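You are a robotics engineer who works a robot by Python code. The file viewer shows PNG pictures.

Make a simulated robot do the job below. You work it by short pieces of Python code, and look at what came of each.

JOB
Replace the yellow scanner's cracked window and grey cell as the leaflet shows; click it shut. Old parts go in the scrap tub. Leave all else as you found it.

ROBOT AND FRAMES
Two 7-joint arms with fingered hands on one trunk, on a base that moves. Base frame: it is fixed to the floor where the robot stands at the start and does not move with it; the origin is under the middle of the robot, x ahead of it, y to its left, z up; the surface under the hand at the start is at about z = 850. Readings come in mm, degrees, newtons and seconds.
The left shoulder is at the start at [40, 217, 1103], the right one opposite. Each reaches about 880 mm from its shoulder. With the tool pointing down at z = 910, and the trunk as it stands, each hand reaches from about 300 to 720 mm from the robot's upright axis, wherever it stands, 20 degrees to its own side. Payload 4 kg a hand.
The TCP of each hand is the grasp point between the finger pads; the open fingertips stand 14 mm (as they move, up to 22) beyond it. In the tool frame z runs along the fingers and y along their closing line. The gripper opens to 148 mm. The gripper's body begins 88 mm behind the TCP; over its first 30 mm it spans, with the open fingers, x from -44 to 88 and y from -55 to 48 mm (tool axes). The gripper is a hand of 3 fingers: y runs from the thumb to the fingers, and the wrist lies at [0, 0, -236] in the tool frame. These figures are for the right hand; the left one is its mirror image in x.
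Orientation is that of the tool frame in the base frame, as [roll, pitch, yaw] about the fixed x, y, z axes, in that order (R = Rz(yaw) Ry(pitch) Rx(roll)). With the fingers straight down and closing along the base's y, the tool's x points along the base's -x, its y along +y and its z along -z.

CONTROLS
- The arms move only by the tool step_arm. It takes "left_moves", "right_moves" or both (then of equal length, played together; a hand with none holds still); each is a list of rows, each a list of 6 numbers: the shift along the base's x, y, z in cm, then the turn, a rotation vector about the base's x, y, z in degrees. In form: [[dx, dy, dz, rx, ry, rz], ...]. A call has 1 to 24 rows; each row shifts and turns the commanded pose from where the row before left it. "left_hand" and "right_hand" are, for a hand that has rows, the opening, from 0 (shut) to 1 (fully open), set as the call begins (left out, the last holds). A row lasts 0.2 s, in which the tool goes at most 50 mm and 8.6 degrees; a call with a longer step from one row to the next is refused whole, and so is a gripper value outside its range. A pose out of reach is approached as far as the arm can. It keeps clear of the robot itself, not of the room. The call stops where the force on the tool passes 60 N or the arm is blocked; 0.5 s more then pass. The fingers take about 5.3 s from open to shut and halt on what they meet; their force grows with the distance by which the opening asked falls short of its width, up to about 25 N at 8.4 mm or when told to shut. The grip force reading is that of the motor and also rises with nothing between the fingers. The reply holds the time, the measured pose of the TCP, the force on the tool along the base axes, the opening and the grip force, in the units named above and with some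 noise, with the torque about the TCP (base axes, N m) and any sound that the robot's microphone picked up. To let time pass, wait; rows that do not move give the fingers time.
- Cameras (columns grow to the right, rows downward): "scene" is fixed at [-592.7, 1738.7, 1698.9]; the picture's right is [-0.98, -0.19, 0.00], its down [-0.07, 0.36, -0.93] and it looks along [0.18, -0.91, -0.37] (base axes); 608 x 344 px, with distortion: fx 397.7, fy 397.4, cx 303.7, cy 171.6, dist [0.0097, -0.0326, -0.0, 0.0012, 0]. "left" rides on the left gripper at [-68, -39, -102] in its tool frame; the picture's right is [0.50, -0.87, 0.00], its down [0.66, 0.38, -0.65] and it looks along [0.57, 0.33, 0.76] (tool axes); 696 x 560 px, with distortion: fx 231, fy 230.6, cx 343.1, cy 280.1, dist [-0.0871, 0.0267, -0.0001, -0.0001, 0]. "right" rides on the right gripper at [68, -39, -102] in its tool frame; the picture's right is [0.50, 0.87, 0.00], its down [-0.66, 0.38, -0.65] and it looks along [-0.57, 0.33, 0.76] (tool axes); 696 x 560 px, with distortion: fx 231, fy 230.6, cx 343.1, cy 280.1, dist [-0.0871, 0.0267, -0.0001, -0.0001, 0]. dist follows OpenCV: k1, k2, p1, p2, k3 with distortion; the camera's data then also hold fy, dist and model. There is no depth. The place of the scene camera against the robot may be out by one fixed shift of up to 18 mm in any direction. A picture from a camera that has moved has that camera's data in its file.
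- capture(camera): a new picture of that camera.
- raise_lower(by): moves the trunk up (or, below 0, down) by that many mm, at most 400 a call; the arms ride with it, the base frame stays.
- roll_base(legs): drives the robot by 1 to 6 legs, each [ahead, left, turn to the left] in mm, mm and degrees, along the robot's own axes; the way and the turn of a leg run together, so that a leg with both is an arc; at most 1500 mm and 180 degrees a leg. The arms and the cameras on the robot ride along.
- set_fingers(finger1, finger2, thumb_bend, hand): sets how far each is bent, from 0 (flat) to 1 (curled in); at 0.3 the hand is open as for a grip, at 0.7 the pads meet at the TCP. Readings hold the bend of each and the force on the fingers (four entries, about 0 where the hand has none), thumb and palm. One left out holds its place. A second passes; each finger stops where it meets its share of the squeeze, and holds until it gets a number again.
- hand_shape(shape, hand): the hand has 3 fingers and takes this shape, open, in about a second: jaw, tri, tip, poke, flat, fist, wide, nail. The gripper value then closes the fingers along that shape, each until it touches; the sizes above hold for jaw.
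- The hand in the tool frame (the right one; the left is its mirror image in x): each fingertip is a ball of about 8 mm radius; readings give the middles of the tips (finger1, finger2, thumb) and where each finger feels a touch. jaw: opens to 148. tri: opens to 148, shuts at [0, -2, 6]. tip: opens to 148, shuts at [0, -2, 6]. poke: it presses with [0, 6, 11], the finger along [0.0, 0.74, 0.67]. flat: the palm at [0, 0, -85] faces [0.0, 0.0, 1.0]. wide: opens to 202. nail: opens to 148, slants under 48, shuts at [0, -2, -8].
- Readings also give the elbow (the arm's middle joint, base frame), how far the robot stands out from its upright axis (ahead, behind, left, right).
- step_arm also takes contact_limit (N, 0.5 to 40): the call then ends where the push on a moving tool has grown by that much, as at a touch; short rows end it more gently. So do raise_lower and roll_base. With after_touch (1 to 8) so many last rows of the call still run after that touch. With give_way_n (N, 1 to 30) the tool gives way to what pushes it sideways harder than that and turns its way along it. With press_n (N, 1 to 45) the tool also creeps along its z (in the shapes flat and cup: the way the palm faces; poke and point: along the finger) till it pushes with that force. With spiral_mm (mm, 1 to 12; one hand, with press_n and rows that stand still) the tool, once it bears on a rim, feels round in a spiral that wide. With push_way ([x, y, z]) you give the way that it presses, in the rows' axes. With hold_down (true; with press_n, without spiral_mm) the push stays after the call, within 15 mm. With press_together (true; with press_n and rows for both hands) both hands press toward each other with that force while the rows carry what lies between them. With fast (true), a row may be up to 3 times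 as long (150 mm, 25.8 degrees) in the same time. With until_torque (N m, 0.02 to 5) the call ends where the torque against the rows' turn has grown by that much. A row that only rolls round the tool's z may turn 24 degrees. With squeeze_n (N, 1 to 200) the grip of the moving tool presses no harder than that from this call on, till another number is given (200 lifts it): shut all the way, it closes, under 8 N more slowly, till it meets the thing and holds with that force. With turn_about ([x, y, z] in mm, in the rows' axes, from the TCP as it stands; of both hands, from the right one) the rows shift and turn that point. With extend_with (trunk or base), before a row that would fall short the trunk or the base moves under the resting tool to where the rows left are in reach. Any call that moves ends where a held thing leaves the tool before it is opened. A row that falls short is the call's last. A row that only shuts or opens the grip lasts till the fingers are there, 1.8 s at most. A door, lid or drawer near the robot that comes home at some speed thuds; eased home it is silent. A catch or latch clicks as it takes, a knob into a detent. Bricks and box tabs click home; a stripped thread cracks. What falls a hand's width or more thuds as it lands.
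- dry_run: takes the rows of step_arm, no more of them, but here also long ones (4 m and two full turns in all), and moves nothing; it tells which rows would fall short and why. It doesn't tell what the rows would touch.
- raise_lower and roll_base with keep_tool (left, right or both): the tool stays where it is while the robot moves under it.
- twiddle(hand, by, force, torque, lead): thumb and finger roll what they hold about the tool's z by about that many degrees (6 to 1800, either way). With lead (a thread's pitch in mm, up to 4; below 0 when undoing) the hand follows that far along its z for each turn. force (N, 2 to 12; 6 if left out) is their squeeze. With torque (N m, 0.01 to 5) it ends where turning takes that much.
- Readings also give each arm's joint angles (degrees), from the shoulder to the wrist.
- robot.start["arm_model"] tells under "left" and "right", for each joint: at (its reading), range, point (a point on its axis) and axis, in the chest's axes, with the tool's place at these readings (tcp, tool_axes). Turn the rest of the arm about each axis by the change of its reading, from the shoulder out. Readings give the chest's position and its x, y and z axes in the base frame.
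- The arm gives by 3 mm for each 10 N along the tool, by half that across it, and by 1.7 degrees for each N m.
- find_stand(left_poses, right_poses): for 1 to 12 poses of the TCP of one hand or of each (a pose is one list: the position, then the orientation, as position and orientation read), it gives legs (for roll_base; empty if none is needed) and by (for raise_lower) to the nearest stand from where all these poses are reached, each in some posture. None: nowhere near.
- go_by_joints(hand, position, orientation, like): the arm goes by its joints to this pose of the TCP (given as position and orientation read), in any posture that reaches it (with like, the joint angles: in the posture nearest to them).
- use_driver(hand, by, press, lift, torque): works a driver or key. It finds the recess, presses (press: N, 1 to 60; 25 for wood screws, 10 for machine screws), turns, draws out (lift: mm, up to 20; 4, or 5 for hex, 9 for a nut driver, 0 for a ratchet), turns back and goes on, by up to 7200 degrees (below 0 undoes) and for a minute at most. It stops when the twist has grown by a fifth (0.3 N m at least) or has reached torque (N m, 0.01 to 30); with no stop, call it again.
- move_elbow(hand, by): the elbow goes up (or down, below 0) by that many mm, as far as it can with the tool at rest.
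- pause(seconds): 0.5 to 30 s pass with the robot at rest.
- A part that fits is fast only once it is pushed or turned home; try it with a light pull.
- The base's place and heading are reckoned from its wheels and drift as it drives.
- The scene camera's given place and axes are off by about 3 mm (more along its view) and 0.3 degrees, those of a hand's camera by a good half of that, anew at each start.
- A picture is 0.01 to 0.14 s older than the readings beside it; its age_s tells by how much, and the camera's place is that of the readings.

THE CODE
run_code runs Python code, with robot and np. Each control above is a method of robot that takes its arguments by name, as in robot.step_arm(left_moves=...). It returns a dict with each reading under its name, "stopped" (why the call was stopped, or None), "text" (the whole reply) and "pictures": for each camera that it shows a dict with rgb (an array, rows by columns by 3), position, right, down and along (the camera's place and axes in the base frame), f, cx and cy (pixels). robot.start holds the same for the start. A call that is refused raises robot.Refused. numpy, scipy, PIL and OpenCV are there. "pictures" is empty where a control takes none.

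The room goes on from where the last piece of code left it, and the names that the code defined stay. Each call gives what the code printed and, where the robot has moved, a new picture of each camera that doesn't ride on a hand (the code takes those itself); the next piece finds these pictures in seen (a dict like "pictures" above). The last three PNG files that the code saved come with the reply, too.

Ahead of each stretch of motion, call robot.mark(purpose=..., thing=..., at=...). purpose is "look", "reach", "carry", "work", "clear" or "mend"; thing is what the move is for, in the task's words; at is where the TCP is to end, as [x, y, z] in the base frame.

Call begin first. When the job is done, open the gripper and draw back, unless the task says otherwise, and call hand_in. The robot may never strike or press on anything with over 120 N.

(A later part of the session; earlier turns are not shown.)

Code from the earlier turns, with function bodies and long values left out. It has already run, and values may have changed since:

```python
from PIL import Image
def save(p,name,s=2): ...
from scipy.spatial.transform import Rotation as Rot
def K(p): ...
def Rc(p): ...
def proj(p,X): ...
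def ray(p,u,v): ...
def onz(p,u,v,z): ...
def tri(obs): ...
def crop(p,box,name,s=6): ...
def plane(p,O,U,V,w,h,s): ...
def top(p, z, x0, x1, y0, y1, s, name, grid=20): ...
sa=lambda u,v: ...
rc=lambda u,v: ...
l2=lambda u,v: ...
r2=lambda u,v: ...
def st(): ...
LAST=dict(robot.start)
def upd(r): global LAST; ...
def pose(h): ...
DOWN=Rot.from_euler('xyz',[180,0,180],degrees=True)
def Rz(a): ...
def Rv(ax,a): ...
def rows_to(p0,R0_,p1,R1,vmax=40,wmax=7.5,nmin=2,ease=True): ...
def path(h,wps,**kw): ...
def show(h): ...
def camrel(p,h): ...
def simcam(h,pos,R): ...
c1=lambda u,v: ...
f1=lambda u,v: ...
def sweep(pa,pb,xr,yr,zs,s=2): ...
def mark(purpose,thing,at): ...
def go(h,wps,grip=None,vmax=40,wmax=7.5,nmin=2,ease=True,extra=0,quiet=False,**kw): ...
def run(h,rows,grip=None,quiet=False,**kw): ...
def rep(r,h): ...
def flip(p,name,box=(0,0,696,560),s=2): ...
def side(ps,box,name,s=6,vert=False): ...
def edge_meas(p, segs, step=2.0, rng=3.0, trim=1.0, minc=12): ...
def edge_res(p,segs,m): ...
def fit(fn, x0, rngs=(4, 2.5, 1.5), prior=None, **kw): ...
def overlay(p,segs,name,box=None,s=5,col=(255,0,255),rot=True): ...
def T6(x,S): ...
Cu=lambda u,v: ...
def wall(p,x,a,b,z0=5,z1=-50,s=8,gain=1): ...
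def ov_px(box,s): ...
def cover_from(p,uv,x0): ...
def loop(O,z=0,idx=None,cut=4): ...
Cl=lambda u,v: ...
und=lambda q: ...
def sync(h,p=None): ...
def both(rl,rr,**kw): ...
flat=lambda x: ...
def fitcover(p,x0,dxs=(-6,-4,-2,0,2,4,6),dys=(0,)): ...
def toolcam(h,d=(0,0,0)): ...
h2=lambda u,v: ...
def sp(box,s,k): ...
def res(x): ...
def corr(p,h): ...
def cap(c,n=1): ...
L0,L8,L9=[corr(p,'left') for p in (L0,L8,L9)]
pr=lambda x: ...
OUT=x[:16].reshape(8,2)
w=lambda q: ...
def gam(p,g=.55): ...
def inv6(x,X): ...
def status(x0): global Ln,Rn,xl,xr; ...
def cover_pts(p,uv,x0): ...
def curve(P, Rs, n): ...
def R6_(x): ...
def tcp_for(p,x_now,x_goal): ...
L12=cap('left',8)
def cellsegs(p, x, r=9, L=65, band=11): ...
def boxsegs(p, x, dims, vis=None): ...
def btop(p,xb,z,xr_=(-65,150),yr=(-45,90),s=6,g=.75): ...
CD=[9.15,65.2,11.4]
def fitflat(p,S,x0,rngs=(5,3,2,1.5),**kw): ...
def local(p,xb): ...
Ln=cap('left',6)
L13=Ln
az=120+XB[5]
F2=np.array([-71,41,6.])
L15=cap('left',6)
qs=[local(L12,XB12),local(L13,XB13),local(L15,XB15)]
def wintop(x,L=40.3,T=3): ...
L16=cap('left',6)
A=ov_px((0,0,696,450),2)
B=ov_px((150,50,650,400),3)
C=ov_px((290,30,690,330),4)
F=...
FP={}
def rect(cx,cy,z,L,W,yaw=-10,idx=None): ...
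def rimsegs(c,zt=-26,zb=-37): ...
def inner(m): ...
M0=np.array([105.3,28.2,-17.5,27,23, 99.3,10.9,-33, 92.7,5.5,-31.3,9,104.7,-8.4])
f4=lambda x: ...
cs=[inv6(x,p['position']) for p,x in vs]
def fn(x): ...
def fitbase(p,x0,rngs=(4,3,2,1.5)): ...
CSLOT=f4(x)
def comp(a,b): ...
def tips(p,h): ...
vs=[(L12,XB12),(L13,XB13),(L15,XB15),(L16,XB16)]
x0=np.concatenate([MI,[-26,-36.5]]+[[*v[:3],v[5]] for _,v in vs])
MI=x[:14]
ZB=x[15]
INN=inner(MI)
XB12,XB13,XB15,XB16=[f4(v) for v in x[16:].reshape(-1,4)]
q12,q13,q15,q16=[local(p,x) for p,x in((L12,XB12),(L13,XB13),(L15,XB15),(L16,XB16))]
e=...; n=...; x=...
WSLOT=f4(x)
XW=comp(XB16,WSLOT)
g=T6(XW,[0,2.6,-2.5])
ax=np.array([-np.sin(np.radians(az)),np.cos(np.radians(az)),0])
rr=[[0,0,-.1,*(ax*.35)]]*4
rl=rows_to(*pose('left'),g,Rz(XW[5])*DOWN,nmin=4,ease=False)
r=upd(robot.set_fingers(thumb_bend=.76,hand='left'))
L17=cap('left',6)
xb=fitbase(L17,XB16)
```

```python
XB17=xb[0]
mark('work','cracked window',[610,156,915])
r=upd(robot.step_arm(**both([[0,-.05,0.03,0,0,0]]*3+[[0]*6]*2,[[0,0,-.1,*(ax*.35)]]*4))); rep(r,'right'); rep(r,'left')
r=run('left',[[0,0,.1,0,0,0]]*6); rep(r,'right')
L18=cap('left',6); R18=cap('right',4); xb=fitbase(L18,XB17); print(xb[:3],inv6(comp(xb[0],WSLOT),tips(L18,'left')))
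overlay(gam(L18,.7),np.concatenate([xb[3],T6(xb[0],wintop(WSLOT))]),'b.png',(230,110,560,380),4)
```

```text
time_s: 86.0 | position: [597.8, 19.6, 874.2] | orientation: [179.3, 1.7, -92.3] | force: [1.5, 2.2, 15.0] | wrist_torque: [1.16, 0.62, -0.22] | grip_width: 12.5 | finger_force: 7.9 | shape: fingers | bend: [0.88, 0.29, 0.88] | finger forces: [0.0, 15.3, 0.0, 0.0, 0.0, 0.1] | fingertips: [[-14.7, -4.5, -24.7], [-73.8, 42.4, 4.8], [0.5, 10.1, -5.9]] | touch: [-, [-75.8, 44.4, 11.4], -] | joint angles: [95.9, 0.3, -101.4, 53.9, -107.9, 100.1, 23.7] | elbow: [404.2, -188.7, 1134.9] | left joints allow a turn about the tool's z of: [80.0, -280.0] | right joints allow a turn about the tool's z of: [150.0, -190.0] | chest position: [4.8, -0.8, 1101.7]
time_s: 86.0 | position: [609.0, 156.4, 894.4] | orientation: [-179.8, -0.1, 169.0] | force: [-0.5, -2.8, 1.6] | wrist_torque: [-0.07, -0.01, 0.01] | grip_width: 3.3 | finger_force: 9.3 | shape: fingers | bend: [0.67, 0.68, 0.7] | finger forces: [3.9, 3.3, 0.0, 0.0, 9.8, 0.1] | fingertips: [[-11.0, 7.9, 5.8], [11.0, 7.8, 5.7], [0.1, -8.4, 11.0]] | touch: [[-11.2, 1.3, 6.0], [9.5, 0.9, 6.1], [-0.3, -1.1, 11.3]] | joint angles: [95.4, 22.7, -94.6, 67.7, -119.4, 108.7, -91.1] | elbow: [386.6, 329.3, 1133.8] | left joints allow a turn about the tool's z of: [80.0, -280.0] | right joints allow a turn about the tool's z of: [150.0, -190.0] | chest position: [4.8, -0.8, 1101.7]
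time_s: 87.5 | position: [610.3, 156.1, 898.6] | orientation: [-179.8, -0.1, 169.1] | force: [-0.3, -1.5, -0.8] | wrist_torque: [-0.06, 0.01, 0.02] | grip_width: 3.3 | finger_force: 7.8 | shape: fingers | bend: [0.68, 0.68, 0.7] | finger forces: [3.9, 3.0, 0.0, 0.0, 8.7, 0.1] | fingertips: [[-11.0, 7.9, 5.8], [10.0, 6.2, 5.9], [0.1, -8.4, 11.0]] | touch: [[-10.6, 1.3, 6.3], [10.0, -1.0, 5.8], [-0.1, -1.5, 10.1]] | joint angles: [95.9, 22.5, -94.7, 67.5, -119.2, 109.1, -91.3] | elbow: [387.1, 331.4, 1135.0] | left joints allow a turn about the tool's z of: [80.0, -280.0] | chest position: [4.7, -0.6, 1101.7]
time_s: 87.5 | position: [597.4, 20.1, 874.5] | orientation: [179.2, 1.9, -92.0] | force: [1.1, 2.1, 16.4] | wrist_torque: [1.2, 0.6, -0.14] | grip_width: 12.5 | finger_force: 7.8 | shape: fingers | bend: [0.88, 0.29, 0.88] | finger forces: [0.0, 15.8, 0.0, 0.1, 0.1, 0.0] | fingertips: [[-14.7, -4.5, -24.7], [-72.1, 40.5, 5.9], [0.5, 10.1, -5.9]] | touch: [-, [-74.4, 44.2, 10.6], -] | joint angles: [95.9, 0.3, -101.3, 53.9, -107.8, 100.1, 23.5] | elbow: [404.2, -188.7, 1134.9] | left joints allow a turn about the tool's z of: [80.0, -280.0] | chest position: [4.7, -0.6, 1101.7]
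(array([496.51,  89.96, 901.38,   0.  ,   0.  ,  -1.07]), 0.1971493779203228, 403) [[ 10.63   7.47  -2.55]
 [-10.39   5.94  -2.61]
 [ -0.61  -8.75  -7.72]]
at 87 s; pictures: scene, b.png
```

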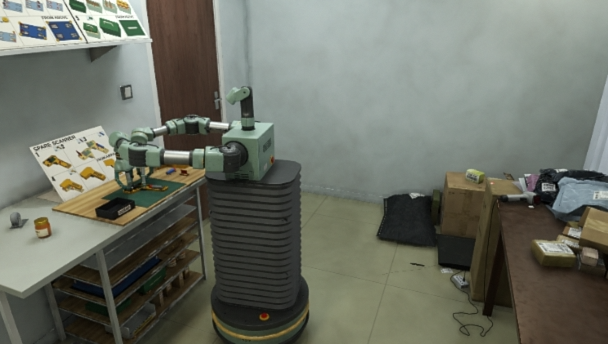

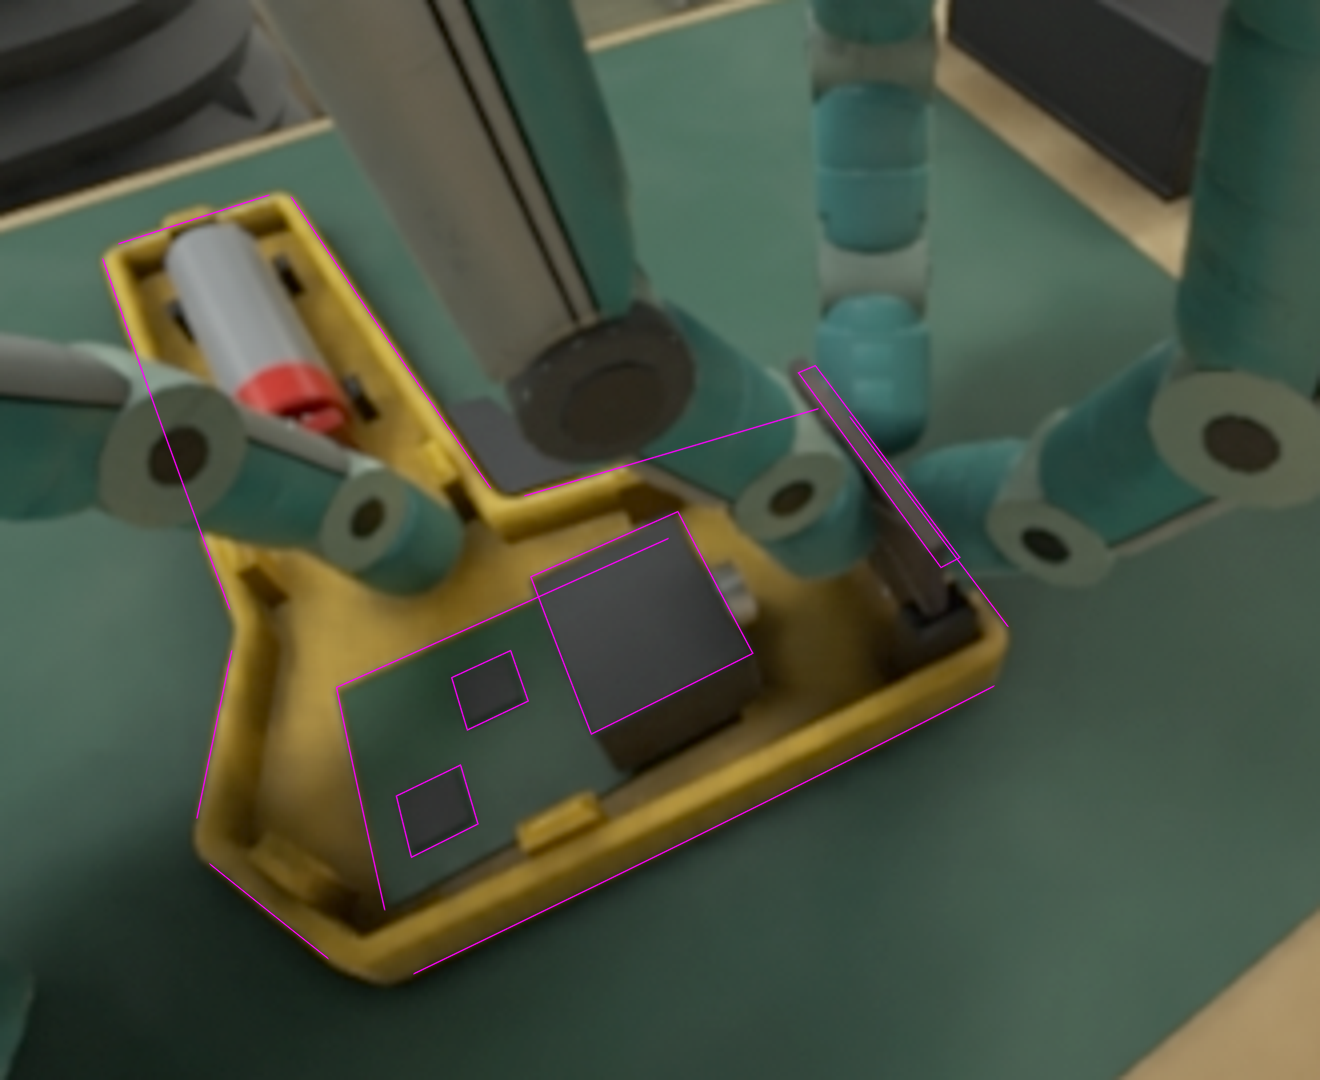

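```python
XB18=xb[0]
r=run('left',[[0,0,.2,0,0,0]]*5+[[0,0,.5,0,0,0]]*2+[[0,0,1,0,0,0]]*2); rep(r,'right')
L19=cap('left',6)
A=ov_px((0,0,696,450),2)
print(tri([(L0,*h2(376,217)),(L13,*A(1052,210))]),tri([(L0,*h2(686,40)),(L8,*A(858,318))]),tri([(L0,*h2(516,434)),(L8,*A(899,132))]))
TC=np.array([onz(L0,*h2(*q),900) for q in[(376,217),(516,434),(764,338),(686,40)]]); print(TC,TC.mean(0))
flip(gam(L19,.7),'b.png',(230,110,560,380),4)
```

```text
time_s: 90.3 | position: [611.3, 156.2, 940.2] | orientation: [-179.9, -0.1, 169.0] | force: [0.0, -1.2, 0.2] | wrist_torque: [0.01, 0.0, -0.02] | grip_width: 2.8 | finger_force: 8.7 | shape: fingers | bend: [0.67, 0.67, 0.7] | finger forces: [4.9, 4.4, 0.0, 0.0, 9.3, 0.1] | fingertips: [[-10.5, 6.0, 6.8], [10.0, 7.4, 7.3], [-0.2, -6.8, 12.4]] | touch: [[-10.1, 0.9, 11.6], [11.1, 0.9, 10.2], [-0.4, -1.7, 11.4]] | joint angles: [100.4, 21.8, -95.7, 65.6, -117.5, 112.7, -94.4] | elbow: [386.9, 326.4, 1163.9] | left joints allow a turn about the tool's z of: [80.0, -290.0] | chest position: [4.4, 1.0, 1102.3]
time_s: 90.3 | position: [598.9, 21.1, 874.7] | orientation: [179.2, 2.0, -92.2] | force: [1.3, 1.3, 15.4] | wrist_torque: [1.2, 0.67, -0.16] | grip_width: 12.5 | finger_force: 8.1 | shape: fingers | bend: [0.88, 0.29, 0.88] | finger forces: [0.0, 15.9, 0.0, 0.0, 0.1, 0.0] | fingertips: [[-14.7, -4.5, -24.7], [-72.1, 40.5, 5.9], [0.5, 10.1, -5.9]] | touch: [-, [-74.9, 44.3, 11.4], -] | joint angles: [95.9, 0.3, -101.3, 53.9, -107.8, 100.1, 23.5] | elbow: [404.2, -188.7, 1134.9] | left joints allow a turn about the tool's z of: [80.0, -290.0] | chest position: [4.4, 1.0, 1102.3]
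(array([599.15, 409.37, 897.68]), [array([0.4, 0.2]), array([-0.4,  0. ])]) (array([577.6 , 281.13, 898.99]), [array([0.8, 0.8]), array([-0.9, -0.2])]) (array([500.8 , 425.12, 898.23]), [array([0.4, 0.2]), array([-0.4, -0. ])])
[[598.86 408.34 900.  ]
 [501.54 424.33 900.  ]
 [480.87 297.95 900.  ]
 [578.03 281.53 900.  ]] [539.82 353.04 900.  ]
at 90 s; pictures: scene, b.png
```

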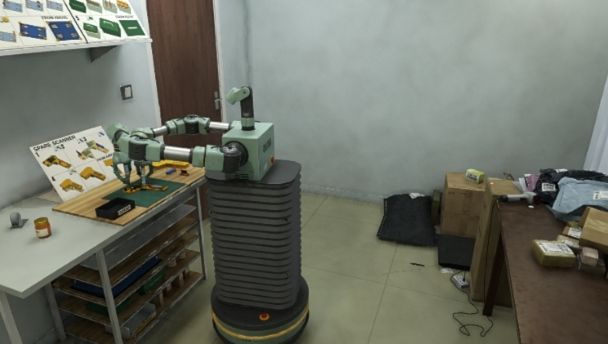

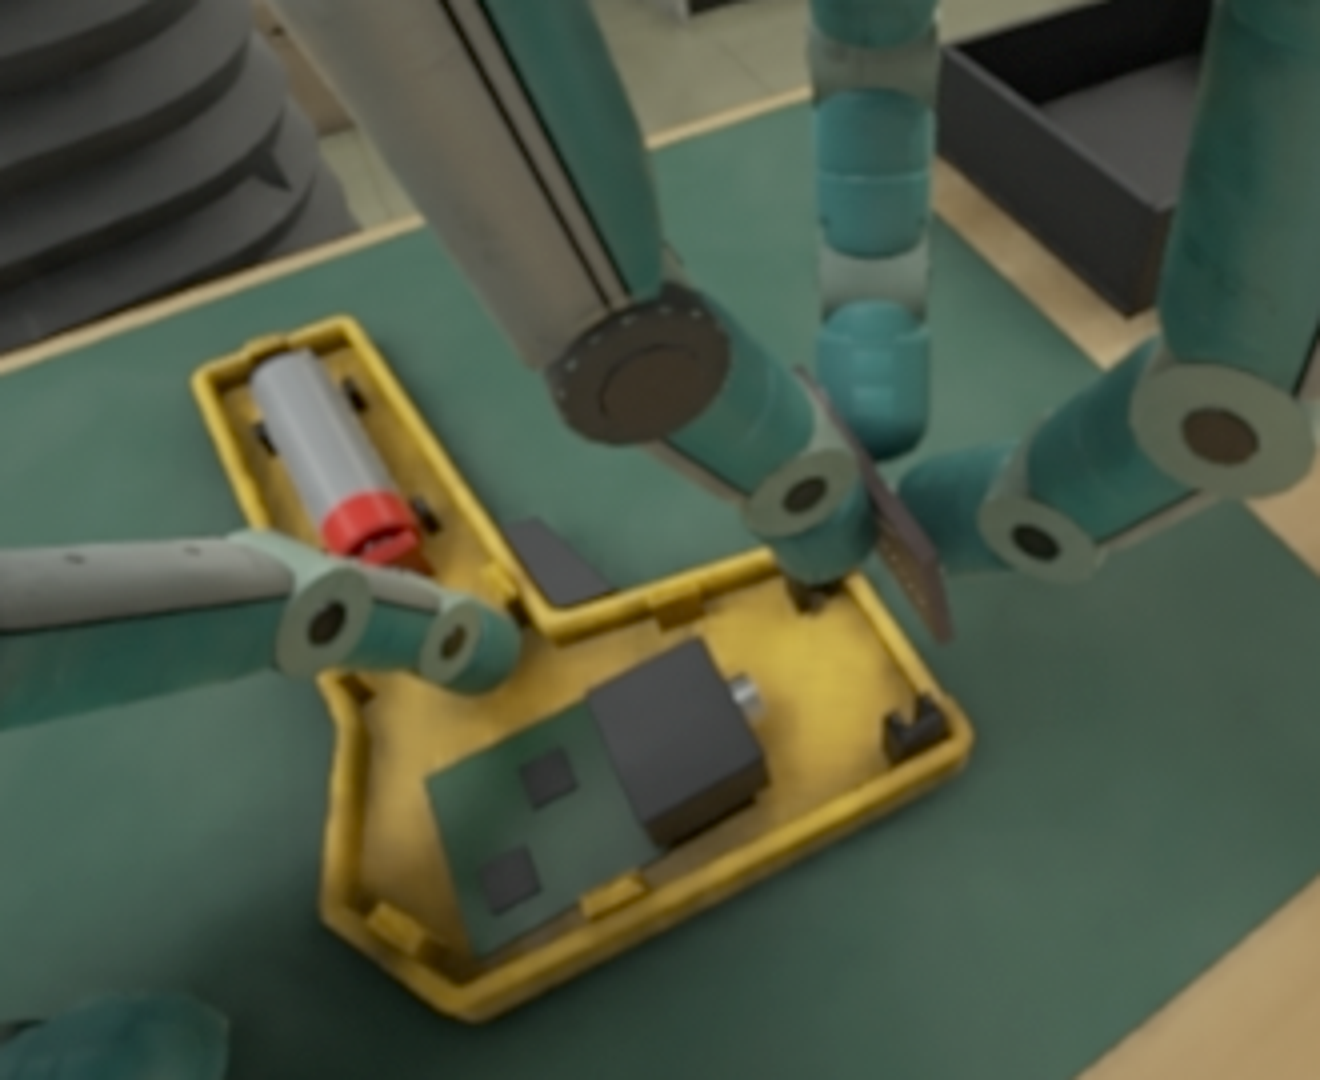

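```python
sync('left',L19); p0,R_=pose('left')
def spline_rows(P,Rs,n):
    P=np.array(P,float); d=np.r_[0,np.cumsum(np.linalg.norm(np.diff(P,axis=0),axis=1))]; d/=d[-1]
    from scipy.interpolate import PchipInterpolator
    u=np.linspace(0,1,n+1); s=.35*u+.65*(3*u**2-2*u**3)
    Q=PchipInterpolator(d,P)(s); w=(Rs[1]*Rs[0].inv()).as_rotvec(degrees=True)/n
    return [[float(v) for v in list(q/10)+list(w)] for q in np.diff(Q,axis=0)]
mark('carry','cracked window',[543,372,908])
r=run('left',spline_rows([p0,[598,200,960],[560,320,960],[544,369,935],[543,372,908]],[R_,R_],14))
L20=cap('left',3)
mark('clear','cracked window',[535,340,960])
r=upd(robot.set_fingers(thumb_bend=.56,hand='left')); rep(r,'left')
L21=cap('left',3)
side([gam(L20,.6),gam(L21,.6)],(170,100,520,400),'b.png',2)
```

```text
time_s: 93.7 | position: [543.8, 372.8, 906.4] | orientation: [-179.9, -0.1, 169.1] | force: [0.1, 0.9, -0.5] | wrist_torque: [0.01, 0.0, 0.0] | grip_width: 2.8 | finger_force: 9.5 | shape: fingers | bend: [0.67, 0.67, 0.7] | finger forces: [5.0, 4.4, 0.0, 0.0, 9.3, 0.0] | fingertips: [[-10.5, 6.0, 6.8], [10.0, 7.4, 7.3], [-0.2, -6.8, 12.4]] | touch: [[-10.7, 0.8, 10.9], [11.3, 1.6, 9.7], [0.9, -2.5, 10.4]] | joint angles: [100.4, 52.0, -99.1, 83.0, -118.9, 109.3, -105.6] | elbow: [283.9, 487.4, 1146.1] | left joints allow a turn about the tool's z of: [70.0, -300.0] | chest position: [3.7, 2.2, 1103.0]
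time_s: 95.1 | position: [543.9, 372.6, 906.5] | orientation: [-179.9, -0.1, 169.0] | force: [-0.3, 0.6, -0.7] | mean force: [0.17, 0.01, 0.25] | wrist_torque: [0.0, -0.02, -0.01] | grip_width: 26.3 | finger_force: 0.0 | shape: fingers | bend: [0.68, 0.68, 0.57] | finger forces: [0.1, 0.0, 0.0, 0.1, 0.0, 0.1] | fingertips: [[-10.2, 6.0, 5.5], [9.9, 6.1, 6.6], [0.2, -34.4, 5.9]] | joint angles: [100.4, 52.0, -99.1, 83.0, -118.9, 109.3, -105.6] | elbow: [283.9, 487.4, 1146.1] | chest position: [3.7, 2.0, 1102.9]
at 95 s; pictures: scene, b.png
```

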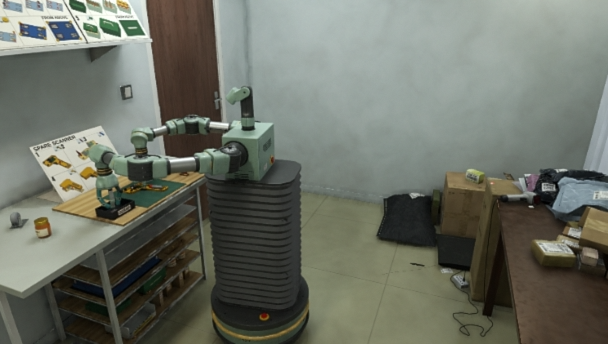

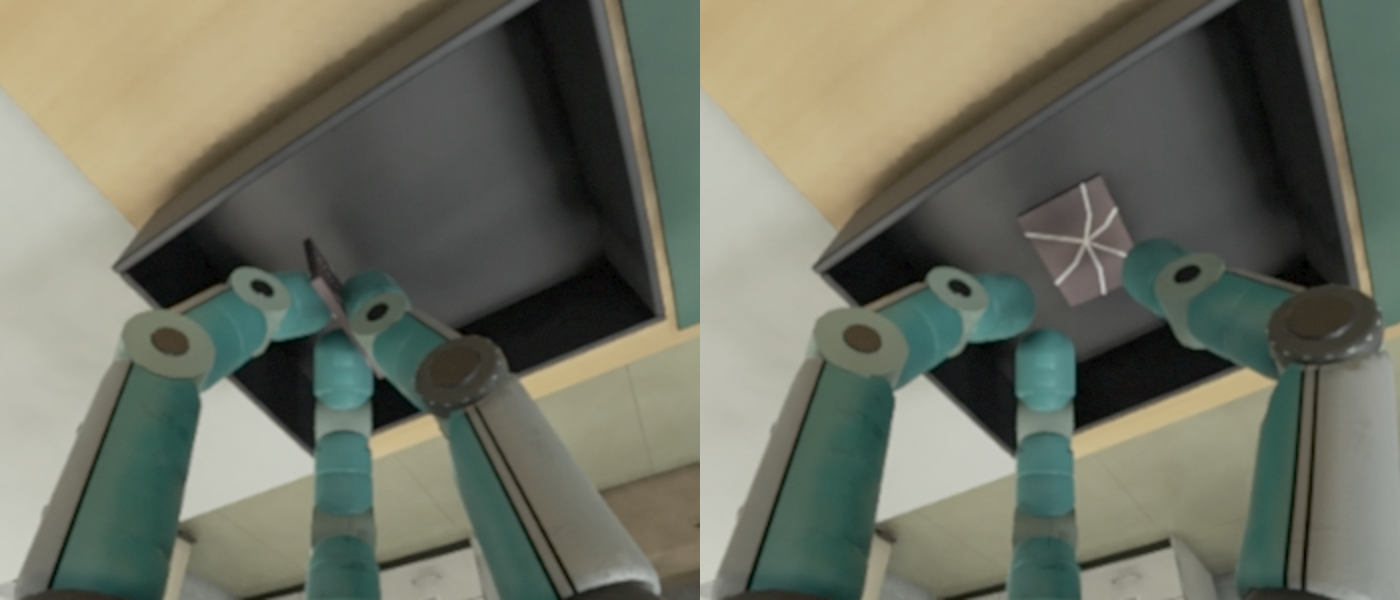

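```python
XB=np.array([496.5,90.3,900.3,0,0,-1.1])
sync('left',L21); p0,R_=pose('left'); RCL=Rz(XB[5])*DOWN
hC=T6(XB,[-4,11.5,12])
rl=spline_rows([p0,[542,365,940],[525,290,955],[498,130,945],hC],[R_,RCL],14)
# right: unload, swing about the finger tip
Rn=cap('right',1); sync('right',Rn)
rr=[[0,0,.3,*(-ax*.7)]]*4
pR,RR=pose('right'); pR=pR+[0,0,7]; tipw=pR+RR.apply(F2)
az2=165+XB[5]; RH2=Rz(az2-30)*DOWN
w=(RH2*RR.inv()).as_rotvec(degrees=True)/7; tip2=T6(XB,[66,1,-17])
prev=pR
for i in range(1,8):
    Ri=Rot.from_rotvec(w*i,degrees=True)*RR; q=tipw+(tip2-tipw)*i/7-Ri.apply(F2); rr.append(list((q-prev)/10)+list(w)); prev=q
print(prev,robot.dry_run(**both(rl,rr))['text'])
mark('reach','grey cell',T6(XB,[-4,11,-13]))
r=upd(robot.step_arm(**both(rl,rr))); rep(r,'right'); rep(r,'left')
L22=cap('left',6); R22=cap('right',6)
xb=fitbase(L22,XB); xbr=fitbase(R22,XB); print(xb[:3],xbr[:3])
xcl=fit(lambda x:[(L22,cellsegs(L22,f4(x),*CD))],[*T6(XB,CSLOT[:3]),XB[5]],rngs=(5,3,2,1.5),step=1.2,trim=.5); print(xcl)
print('left tips in cell frame',inv6(f4(xcl[0]),tips(L22,'left')),'right',inv6(XB,tips(R22,'right')))
overlay(gam(L22,.7),np.concatenate([xb[3],cellsegs(L22,f4(xcl[0]),*CD)]),'b.png',(130,0,560,380),3); overlay(gam(R22,.7),xbr[3],'a.png',(130,100,560,420),3)
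```

```text
[641.28  67.3  889.3 ] right hand would fall short: row 9, 10, 11 (row 9: the arm is stretched; short by 5.0 mm and 3.0 degrees; no clear posture reaches the last pose from here; it does with the base 100.0 mm ahead and 0.0 to the left; it does with the tool turned by [21.0, -22.0, 0.0] degrees about the base axes; with extend_with the robot looks for a place from which the rows are in reach)
left fingertips at the last pose, as now bent (base frame): [[504.0, 106.0, 906.0], [484.0, 106.0, 906.0], [493.0, 66.0, 906.0]]
right fingertips at the last pose, as now bent (base frame): [[636.0, 79.0, 910.0], [561.0, 89.0, 881.0], [635.0, 59.0, 892.0]]
time_s: 97.8 | position: [632.3, 47.9, 883.8] | orientation: [179.6, 1.0, -61.6] | force: [1.1, -0.5, 0.5] | wrist_torque: [0.02, -0.01, -0.01] | grip_width: 12.6 | finger_force: 0.0 | shape: fingers | bend: [0.88, 0.3, 0.87] | finger forces: [0.0, 0.0, 0.1, 0.0, 0.1, 0.0] | fingertips: [[-13.8, -5.0, -24.6], [-71.6, 40.3, 5.9], [0.5, 10.1, -5.9]] | joint angles: [94.3, -17.6, -107.9, 15.1, -104.2, 108.2, -31.2] | elbow: [382.8, -78.9, 1118.2] | right hand out of reach, approached as far as the arm can: row 9 (row 9: the arm is stretched; short by 4.0 mm and 2.0 degrees) | left joints allow a turn about the tool's z of: [100.0, -270.0] | right joints allow a turn about the tool's z of: [210.0, -140.0] | chest position: [7.1, 1.4, 1100.9]
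time_s: 97.8 | position: [506.5, 177.0, 952.8] | orientation: [-179.8, 0.3, 175.5] | force: [0.6, 0.5, 0.0] | wrist_torque: [0.0, -0.03, -0.01] | grip_width: 26.3 | finger_force: 0.0 | shape: fingers | bend: [0.68, 0.68, 0.57] | finger forces: [0.1, 0.1, 0.0, 0.0, 0.1, 0.1] | fingertips: [[-10.2, 6.0, 5.5], [9.9, 6.1, 6.6], [0.2, -34.4, 5.9]] | joint angles: [101.9, 36.3, -91.3, 98.7, -118.1, 115.0, -69.9] | elbow: [346.7, 405.3, 1163.9] | right hand out of reach, approached as far as the arm can: row 9 (row 9: the arm is stretched; short by 4.0 mm and 2.0 degrees) | left joints allow a turn about the tool's z of: [100.0, -270.0] | right joints allow a turn about the tool's z of: [210.0, -140.0] | chest position: [7.1, 1.4, 1100.9]
(array([495.47,  88.69, 898.62,   0.  ,   0.  ,  -0.98]), 0.3090439251789511, 195) (array([497.14,  87.79, 901.18,   0.  ,   0.  ,  -0.51]), 0.20303293614185078, 291)
(array([492.89,  92.32, 875.89,   0.32]), 0.14960635966944932, 57)
left tips in cell frame [[23.11 88.17 72.1 ]
 [ 3.09 89.93 70.91]
 [ 9.4  48.77 71.79]] right [[133.33 -24.68   7.95]
 [ 65.02   3.8  -21.15]
 [126.88 -44.34 -10.87]]
at 98 s; pictures: scene, b.png, a.png
```

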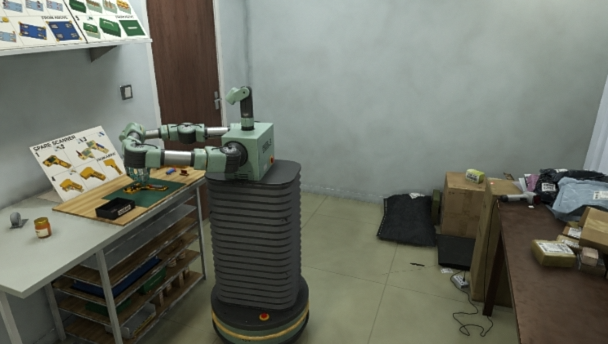

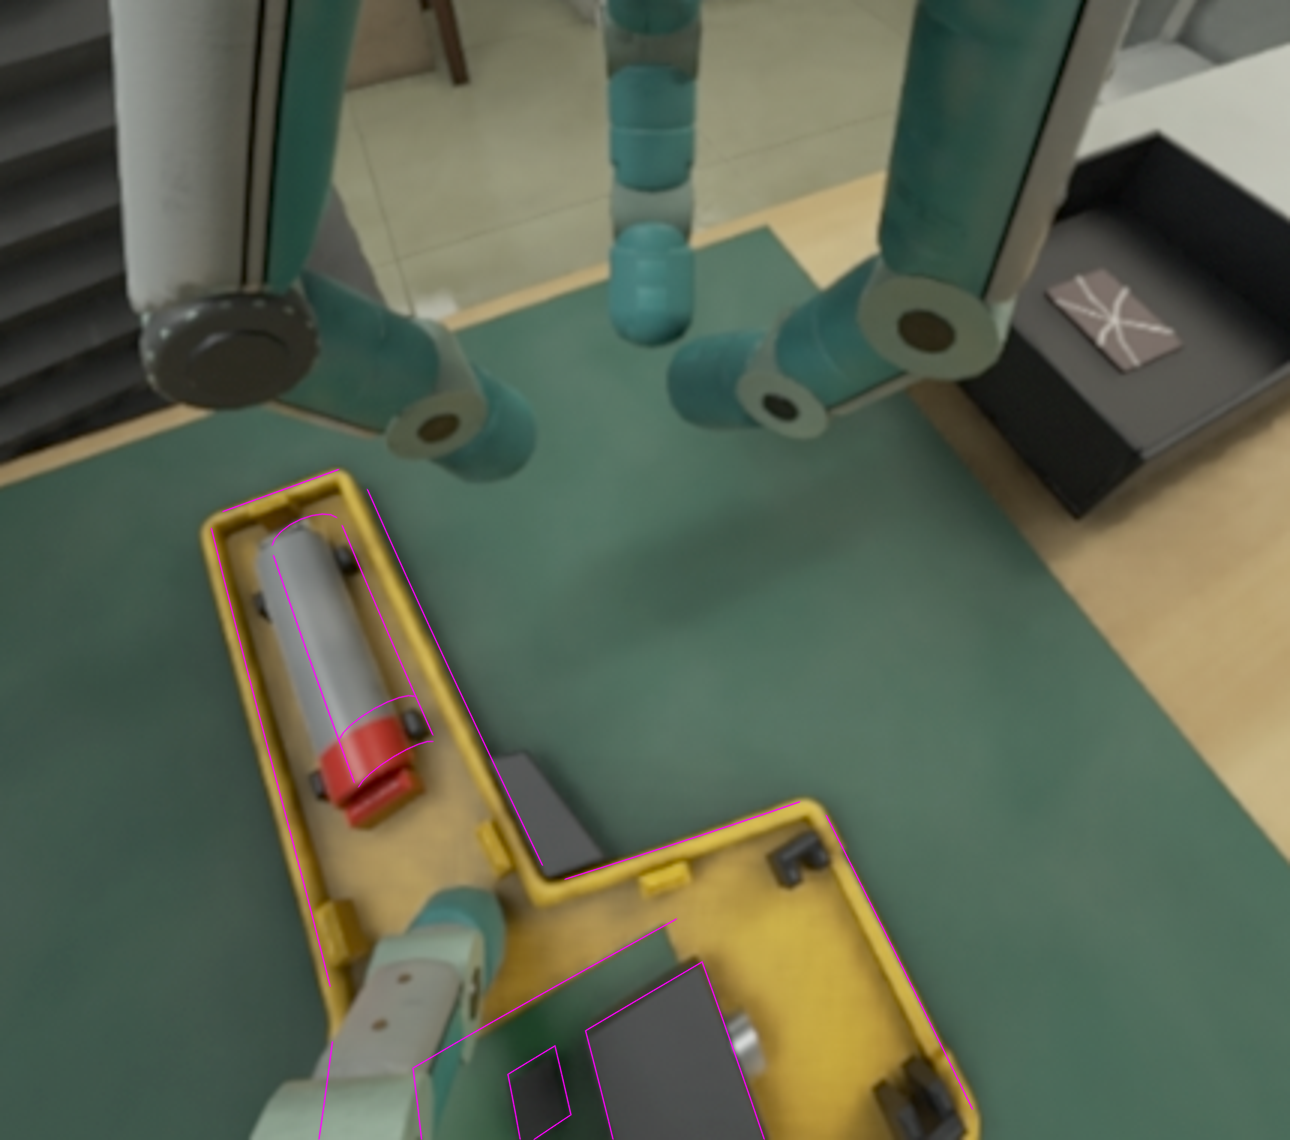

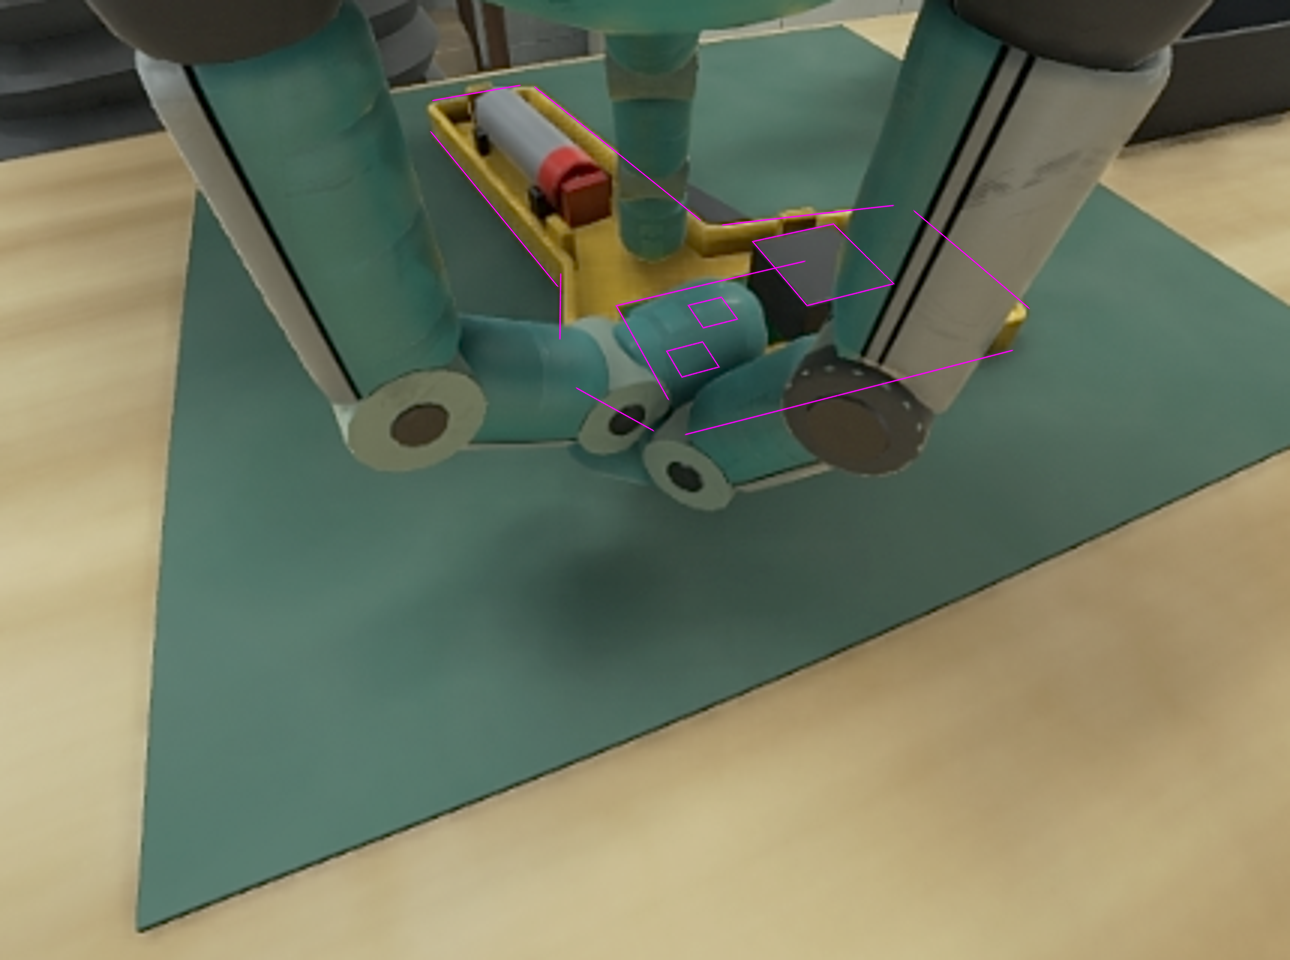

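```python
def fitbase_ms(p,x0,ds=(-4,0,4),dz=(0,)):
    best=None
    for dx in ds:
        for dy in ds:
          for z in dz:
            o=fitbase(p,np.array(x0)+[dx,dy,z,0,0,0])
            if best is None or o[2]>best[2]: best=o
    return best
xb=fitbase_ms(L22,XB); print(xb[:3]); XB22=xb[0]
XB=np.array([*XB22[:2],900.3,0,0,XB22[5]])
sync('left',L22); sync('right',R22); RCL=Rz(XB[5])*DOWN
hC=T6(XB22,[-9,11.5,10]); p0,R_=pose('left')
rl=spline_rows([p0,hC+[2,15,22],hC],[R_,RCL],6)
rr=[[-.2,-.2,-.1,0,0,0]]*2
t=robot.dry_run(**both(rl+[[0,0,-2.3,0,0,0]],rr+[[0,0,-.8,0,0,0]]))['text']; print(t)
Image.fromarray(btop(L22,XB22,-26,s=6)).save('a.png')
```

```text
(array([495.89,  86.69, 899.53,   0.  ,   0.  ,  -0.05]), 0.2648664384987704, 277)
every row is in reach
left fingertips at the last pose, as now bent (base frame): [[499.0, 107.0, 877.0], [479.0, 107.0, 877.0], [489.0, 67.0, 877.0]]
right fingertips at the last pose, as now bent (base frame): [[625.0, 57.0, 900.0], [556.0, 86.0, 870.0], [618.0, 38.0, 881.0]]
at 98 s; pictures: scene, t.png, a.png
```

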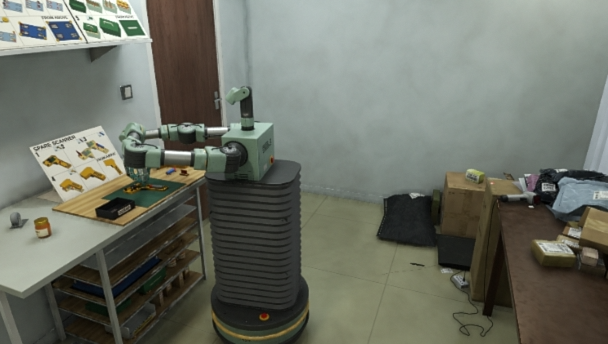

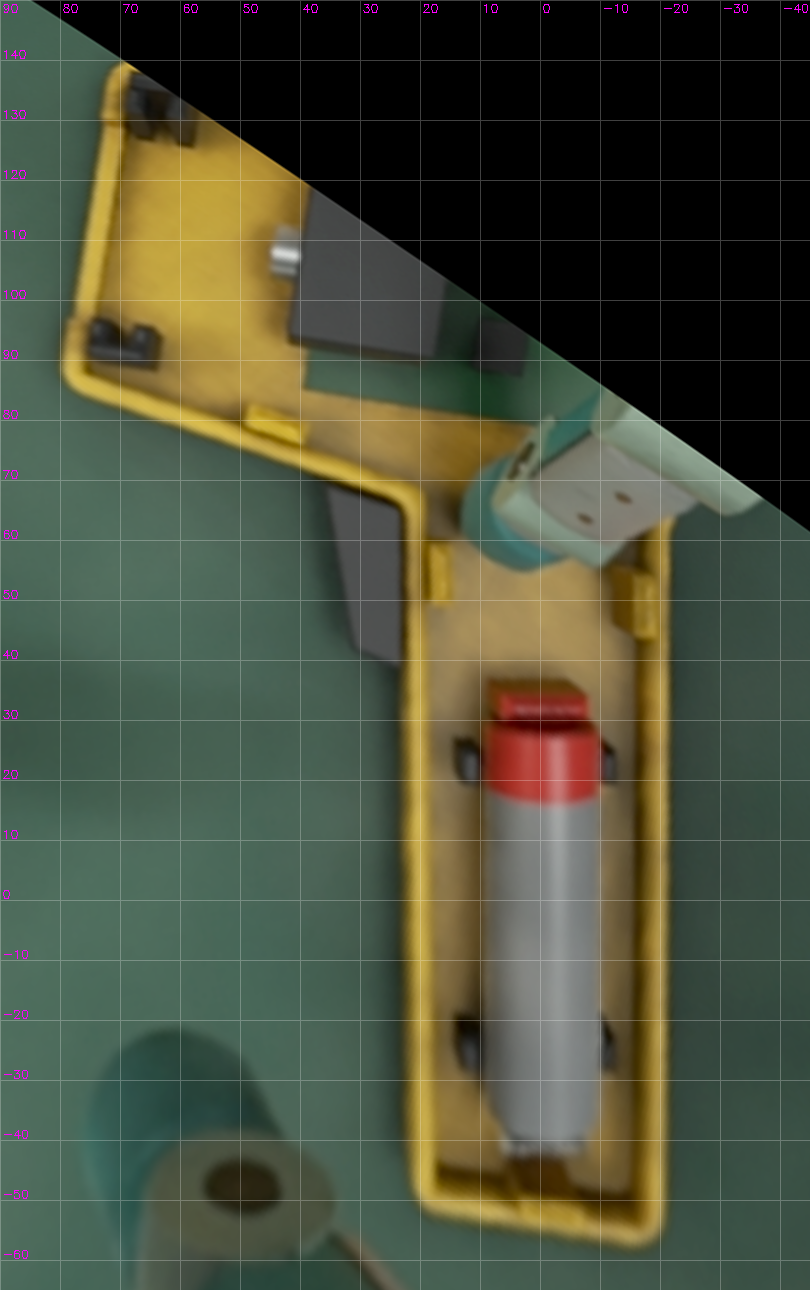

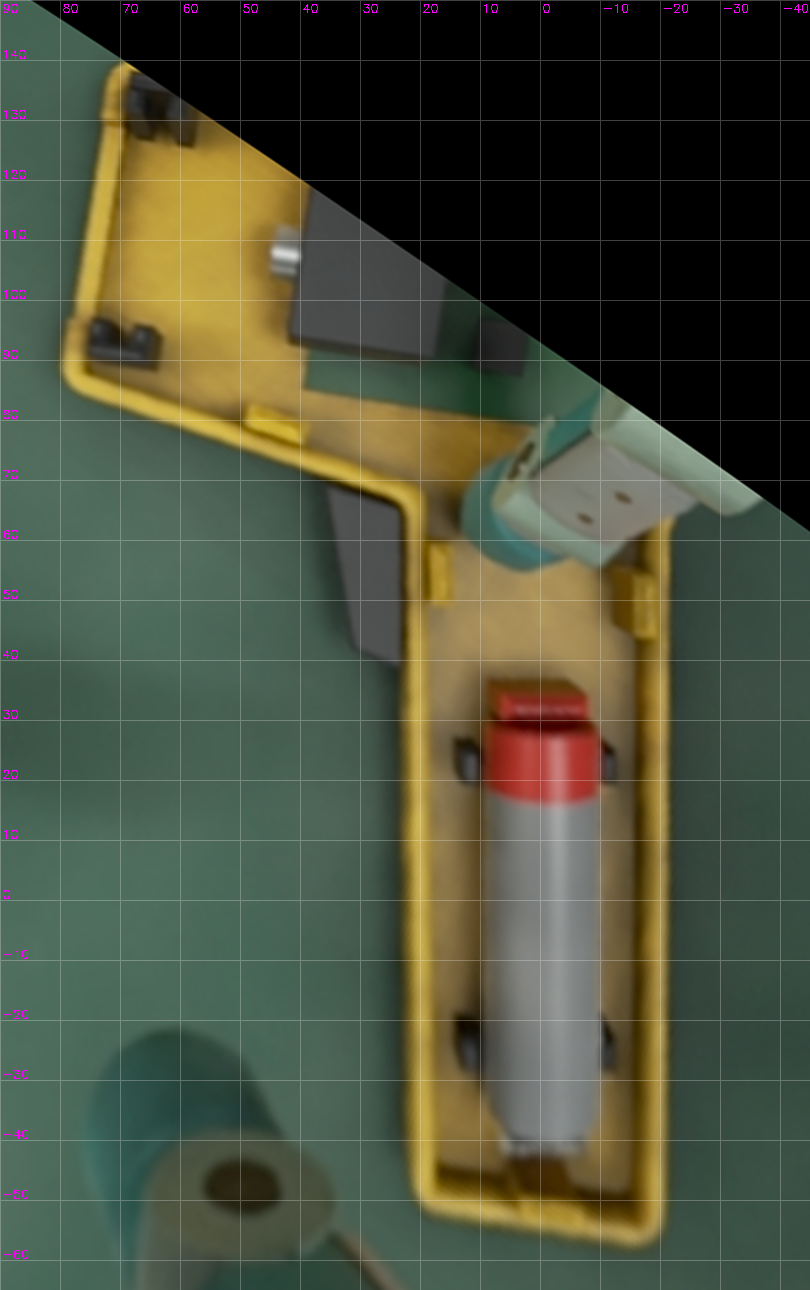

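```python
az2=148; ax2=np.array([-np.sin(np.radians(az2)),np.cos(np.radians(az2)),0])
rr=[[-.1,-.15,-.2,0,0,0]]*2+[[0,0,-.2,0,0,0]]+[[0,0,-.1,*(ax2*.3)]]*3
r=upd(robot.step_arm(**both(rl,rr))); rep(r,'right'); rep(r,'left')
def look_cell(x0):
    global Ln,Rn,xb,XCn
    Ln=cap('left',6); Rn=cap('right',4)
    xb=fitbase_ms(Ln,x0); print('base',xb[:3])
    o=fit(lambda x:[(Ln,cellsegs(Ln,f4(x),*CD))],[*T6(xb[0],CSLOT[:3]),xb[0][5]],rngs=(4,3,2,1.5),step=1.2,trim=.5); XCn=f4(o[0]); print('cell in base',inv6(xb[0],XCn[:3]),o[1:])
    print('left tips in base frame',inv6(xb[0],tips(Ln,'left')),'right',inv6(xb[0],tips(Rn,'right'))[1])
    overlay(gam(Ln,.7),np.concatenate([xb[3],cellsegs(Ln,XCn,*CD)]),'b.png',(180,60,510,380),3); flip(gam(Rn,.7),'a.png',(300,300,460,420),7)
look_cell(XB)
```

```text
time_s: 99.5 | position: [628.5, 46.2, 878.0] | orientation: [179.7, 0.8, -61.6] | force: [1.3, 0.8, 6.6] | wrist_torque: [0.24, 0.4, -0.03] | grip_width: 12.6 | finger_force: 2.8 | shape: fingers | bend: [0.88, 0.3, 0.87] | finger forces: [0.1, 5.7, 0.0, 0.0, 0.0, 0.0] | fingertips: [[-13.8, -5.0, -24.6], [-70.6, 40.5, 5.6], [0.5, 10.1, -5.9]] | touch: [-, [-72.6, 42.1, 12.6], -] | joint angles: [94.8, -13.3, -106.7, 25.4, -104.2, 104.9, -23.9] | elbow: [387.8, -106.1, 1122.0] | left joints allow a turn about the tool's z of: [120.0, -250.0] | right joints allow a turn about the tool's z of: [190.0, -150.0] | chest position: [6.7, 0.9, 1101.3]
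time_s: 99.5 | position: [490.2, 101.3, 906.2] | orientation: [179.8, -0.2, 179.6] | force: [0.1, -0.4, -0.4] | wrist_torque: [0.0, 0.01, -0.01] | grip_width: 26.3 | finger_force: 0.1 | shape: fingers | bend: [0.68, 0.68, 0.57] | finger forces: [0.0, 0.0, 0.0, 0.0, 0.0, 0.0] | fingertips: [[-10.2, 6.0, 5.5], [9.9, 6.1, 6.6], [0.2, -34.4, 5.9]] | joint angles: [94.6, 27.1, -88.6, 100.4, -123.0, 113.6, -54.3] | elbow: [377.8, 353.1, 1127.3] | left joints allow a turn about the tool's z of: [120.0, -250.0] | right joints allow a turn about the tool's z of: [190.0, -150.0] | chest position: [6.7, 0.9, 1101.3]
base (array([497.24,  87.09, 901.07,   0.  ,   0.  ,  -0.3 ]), 0.20389360111039953, 254)
cell in base [ -1.06  -0.79 -22.43] (0.24949208870031522, 112)
left tips in base frame [[  3.91  18.38   1.38]
 [-16.19  18.51   0.39]
 [ -6.54 -22.     0.9 ]] right [ 61.88   3.53 -27.2 ]
at 100 s; pictures: scene, b.png, a.png
```

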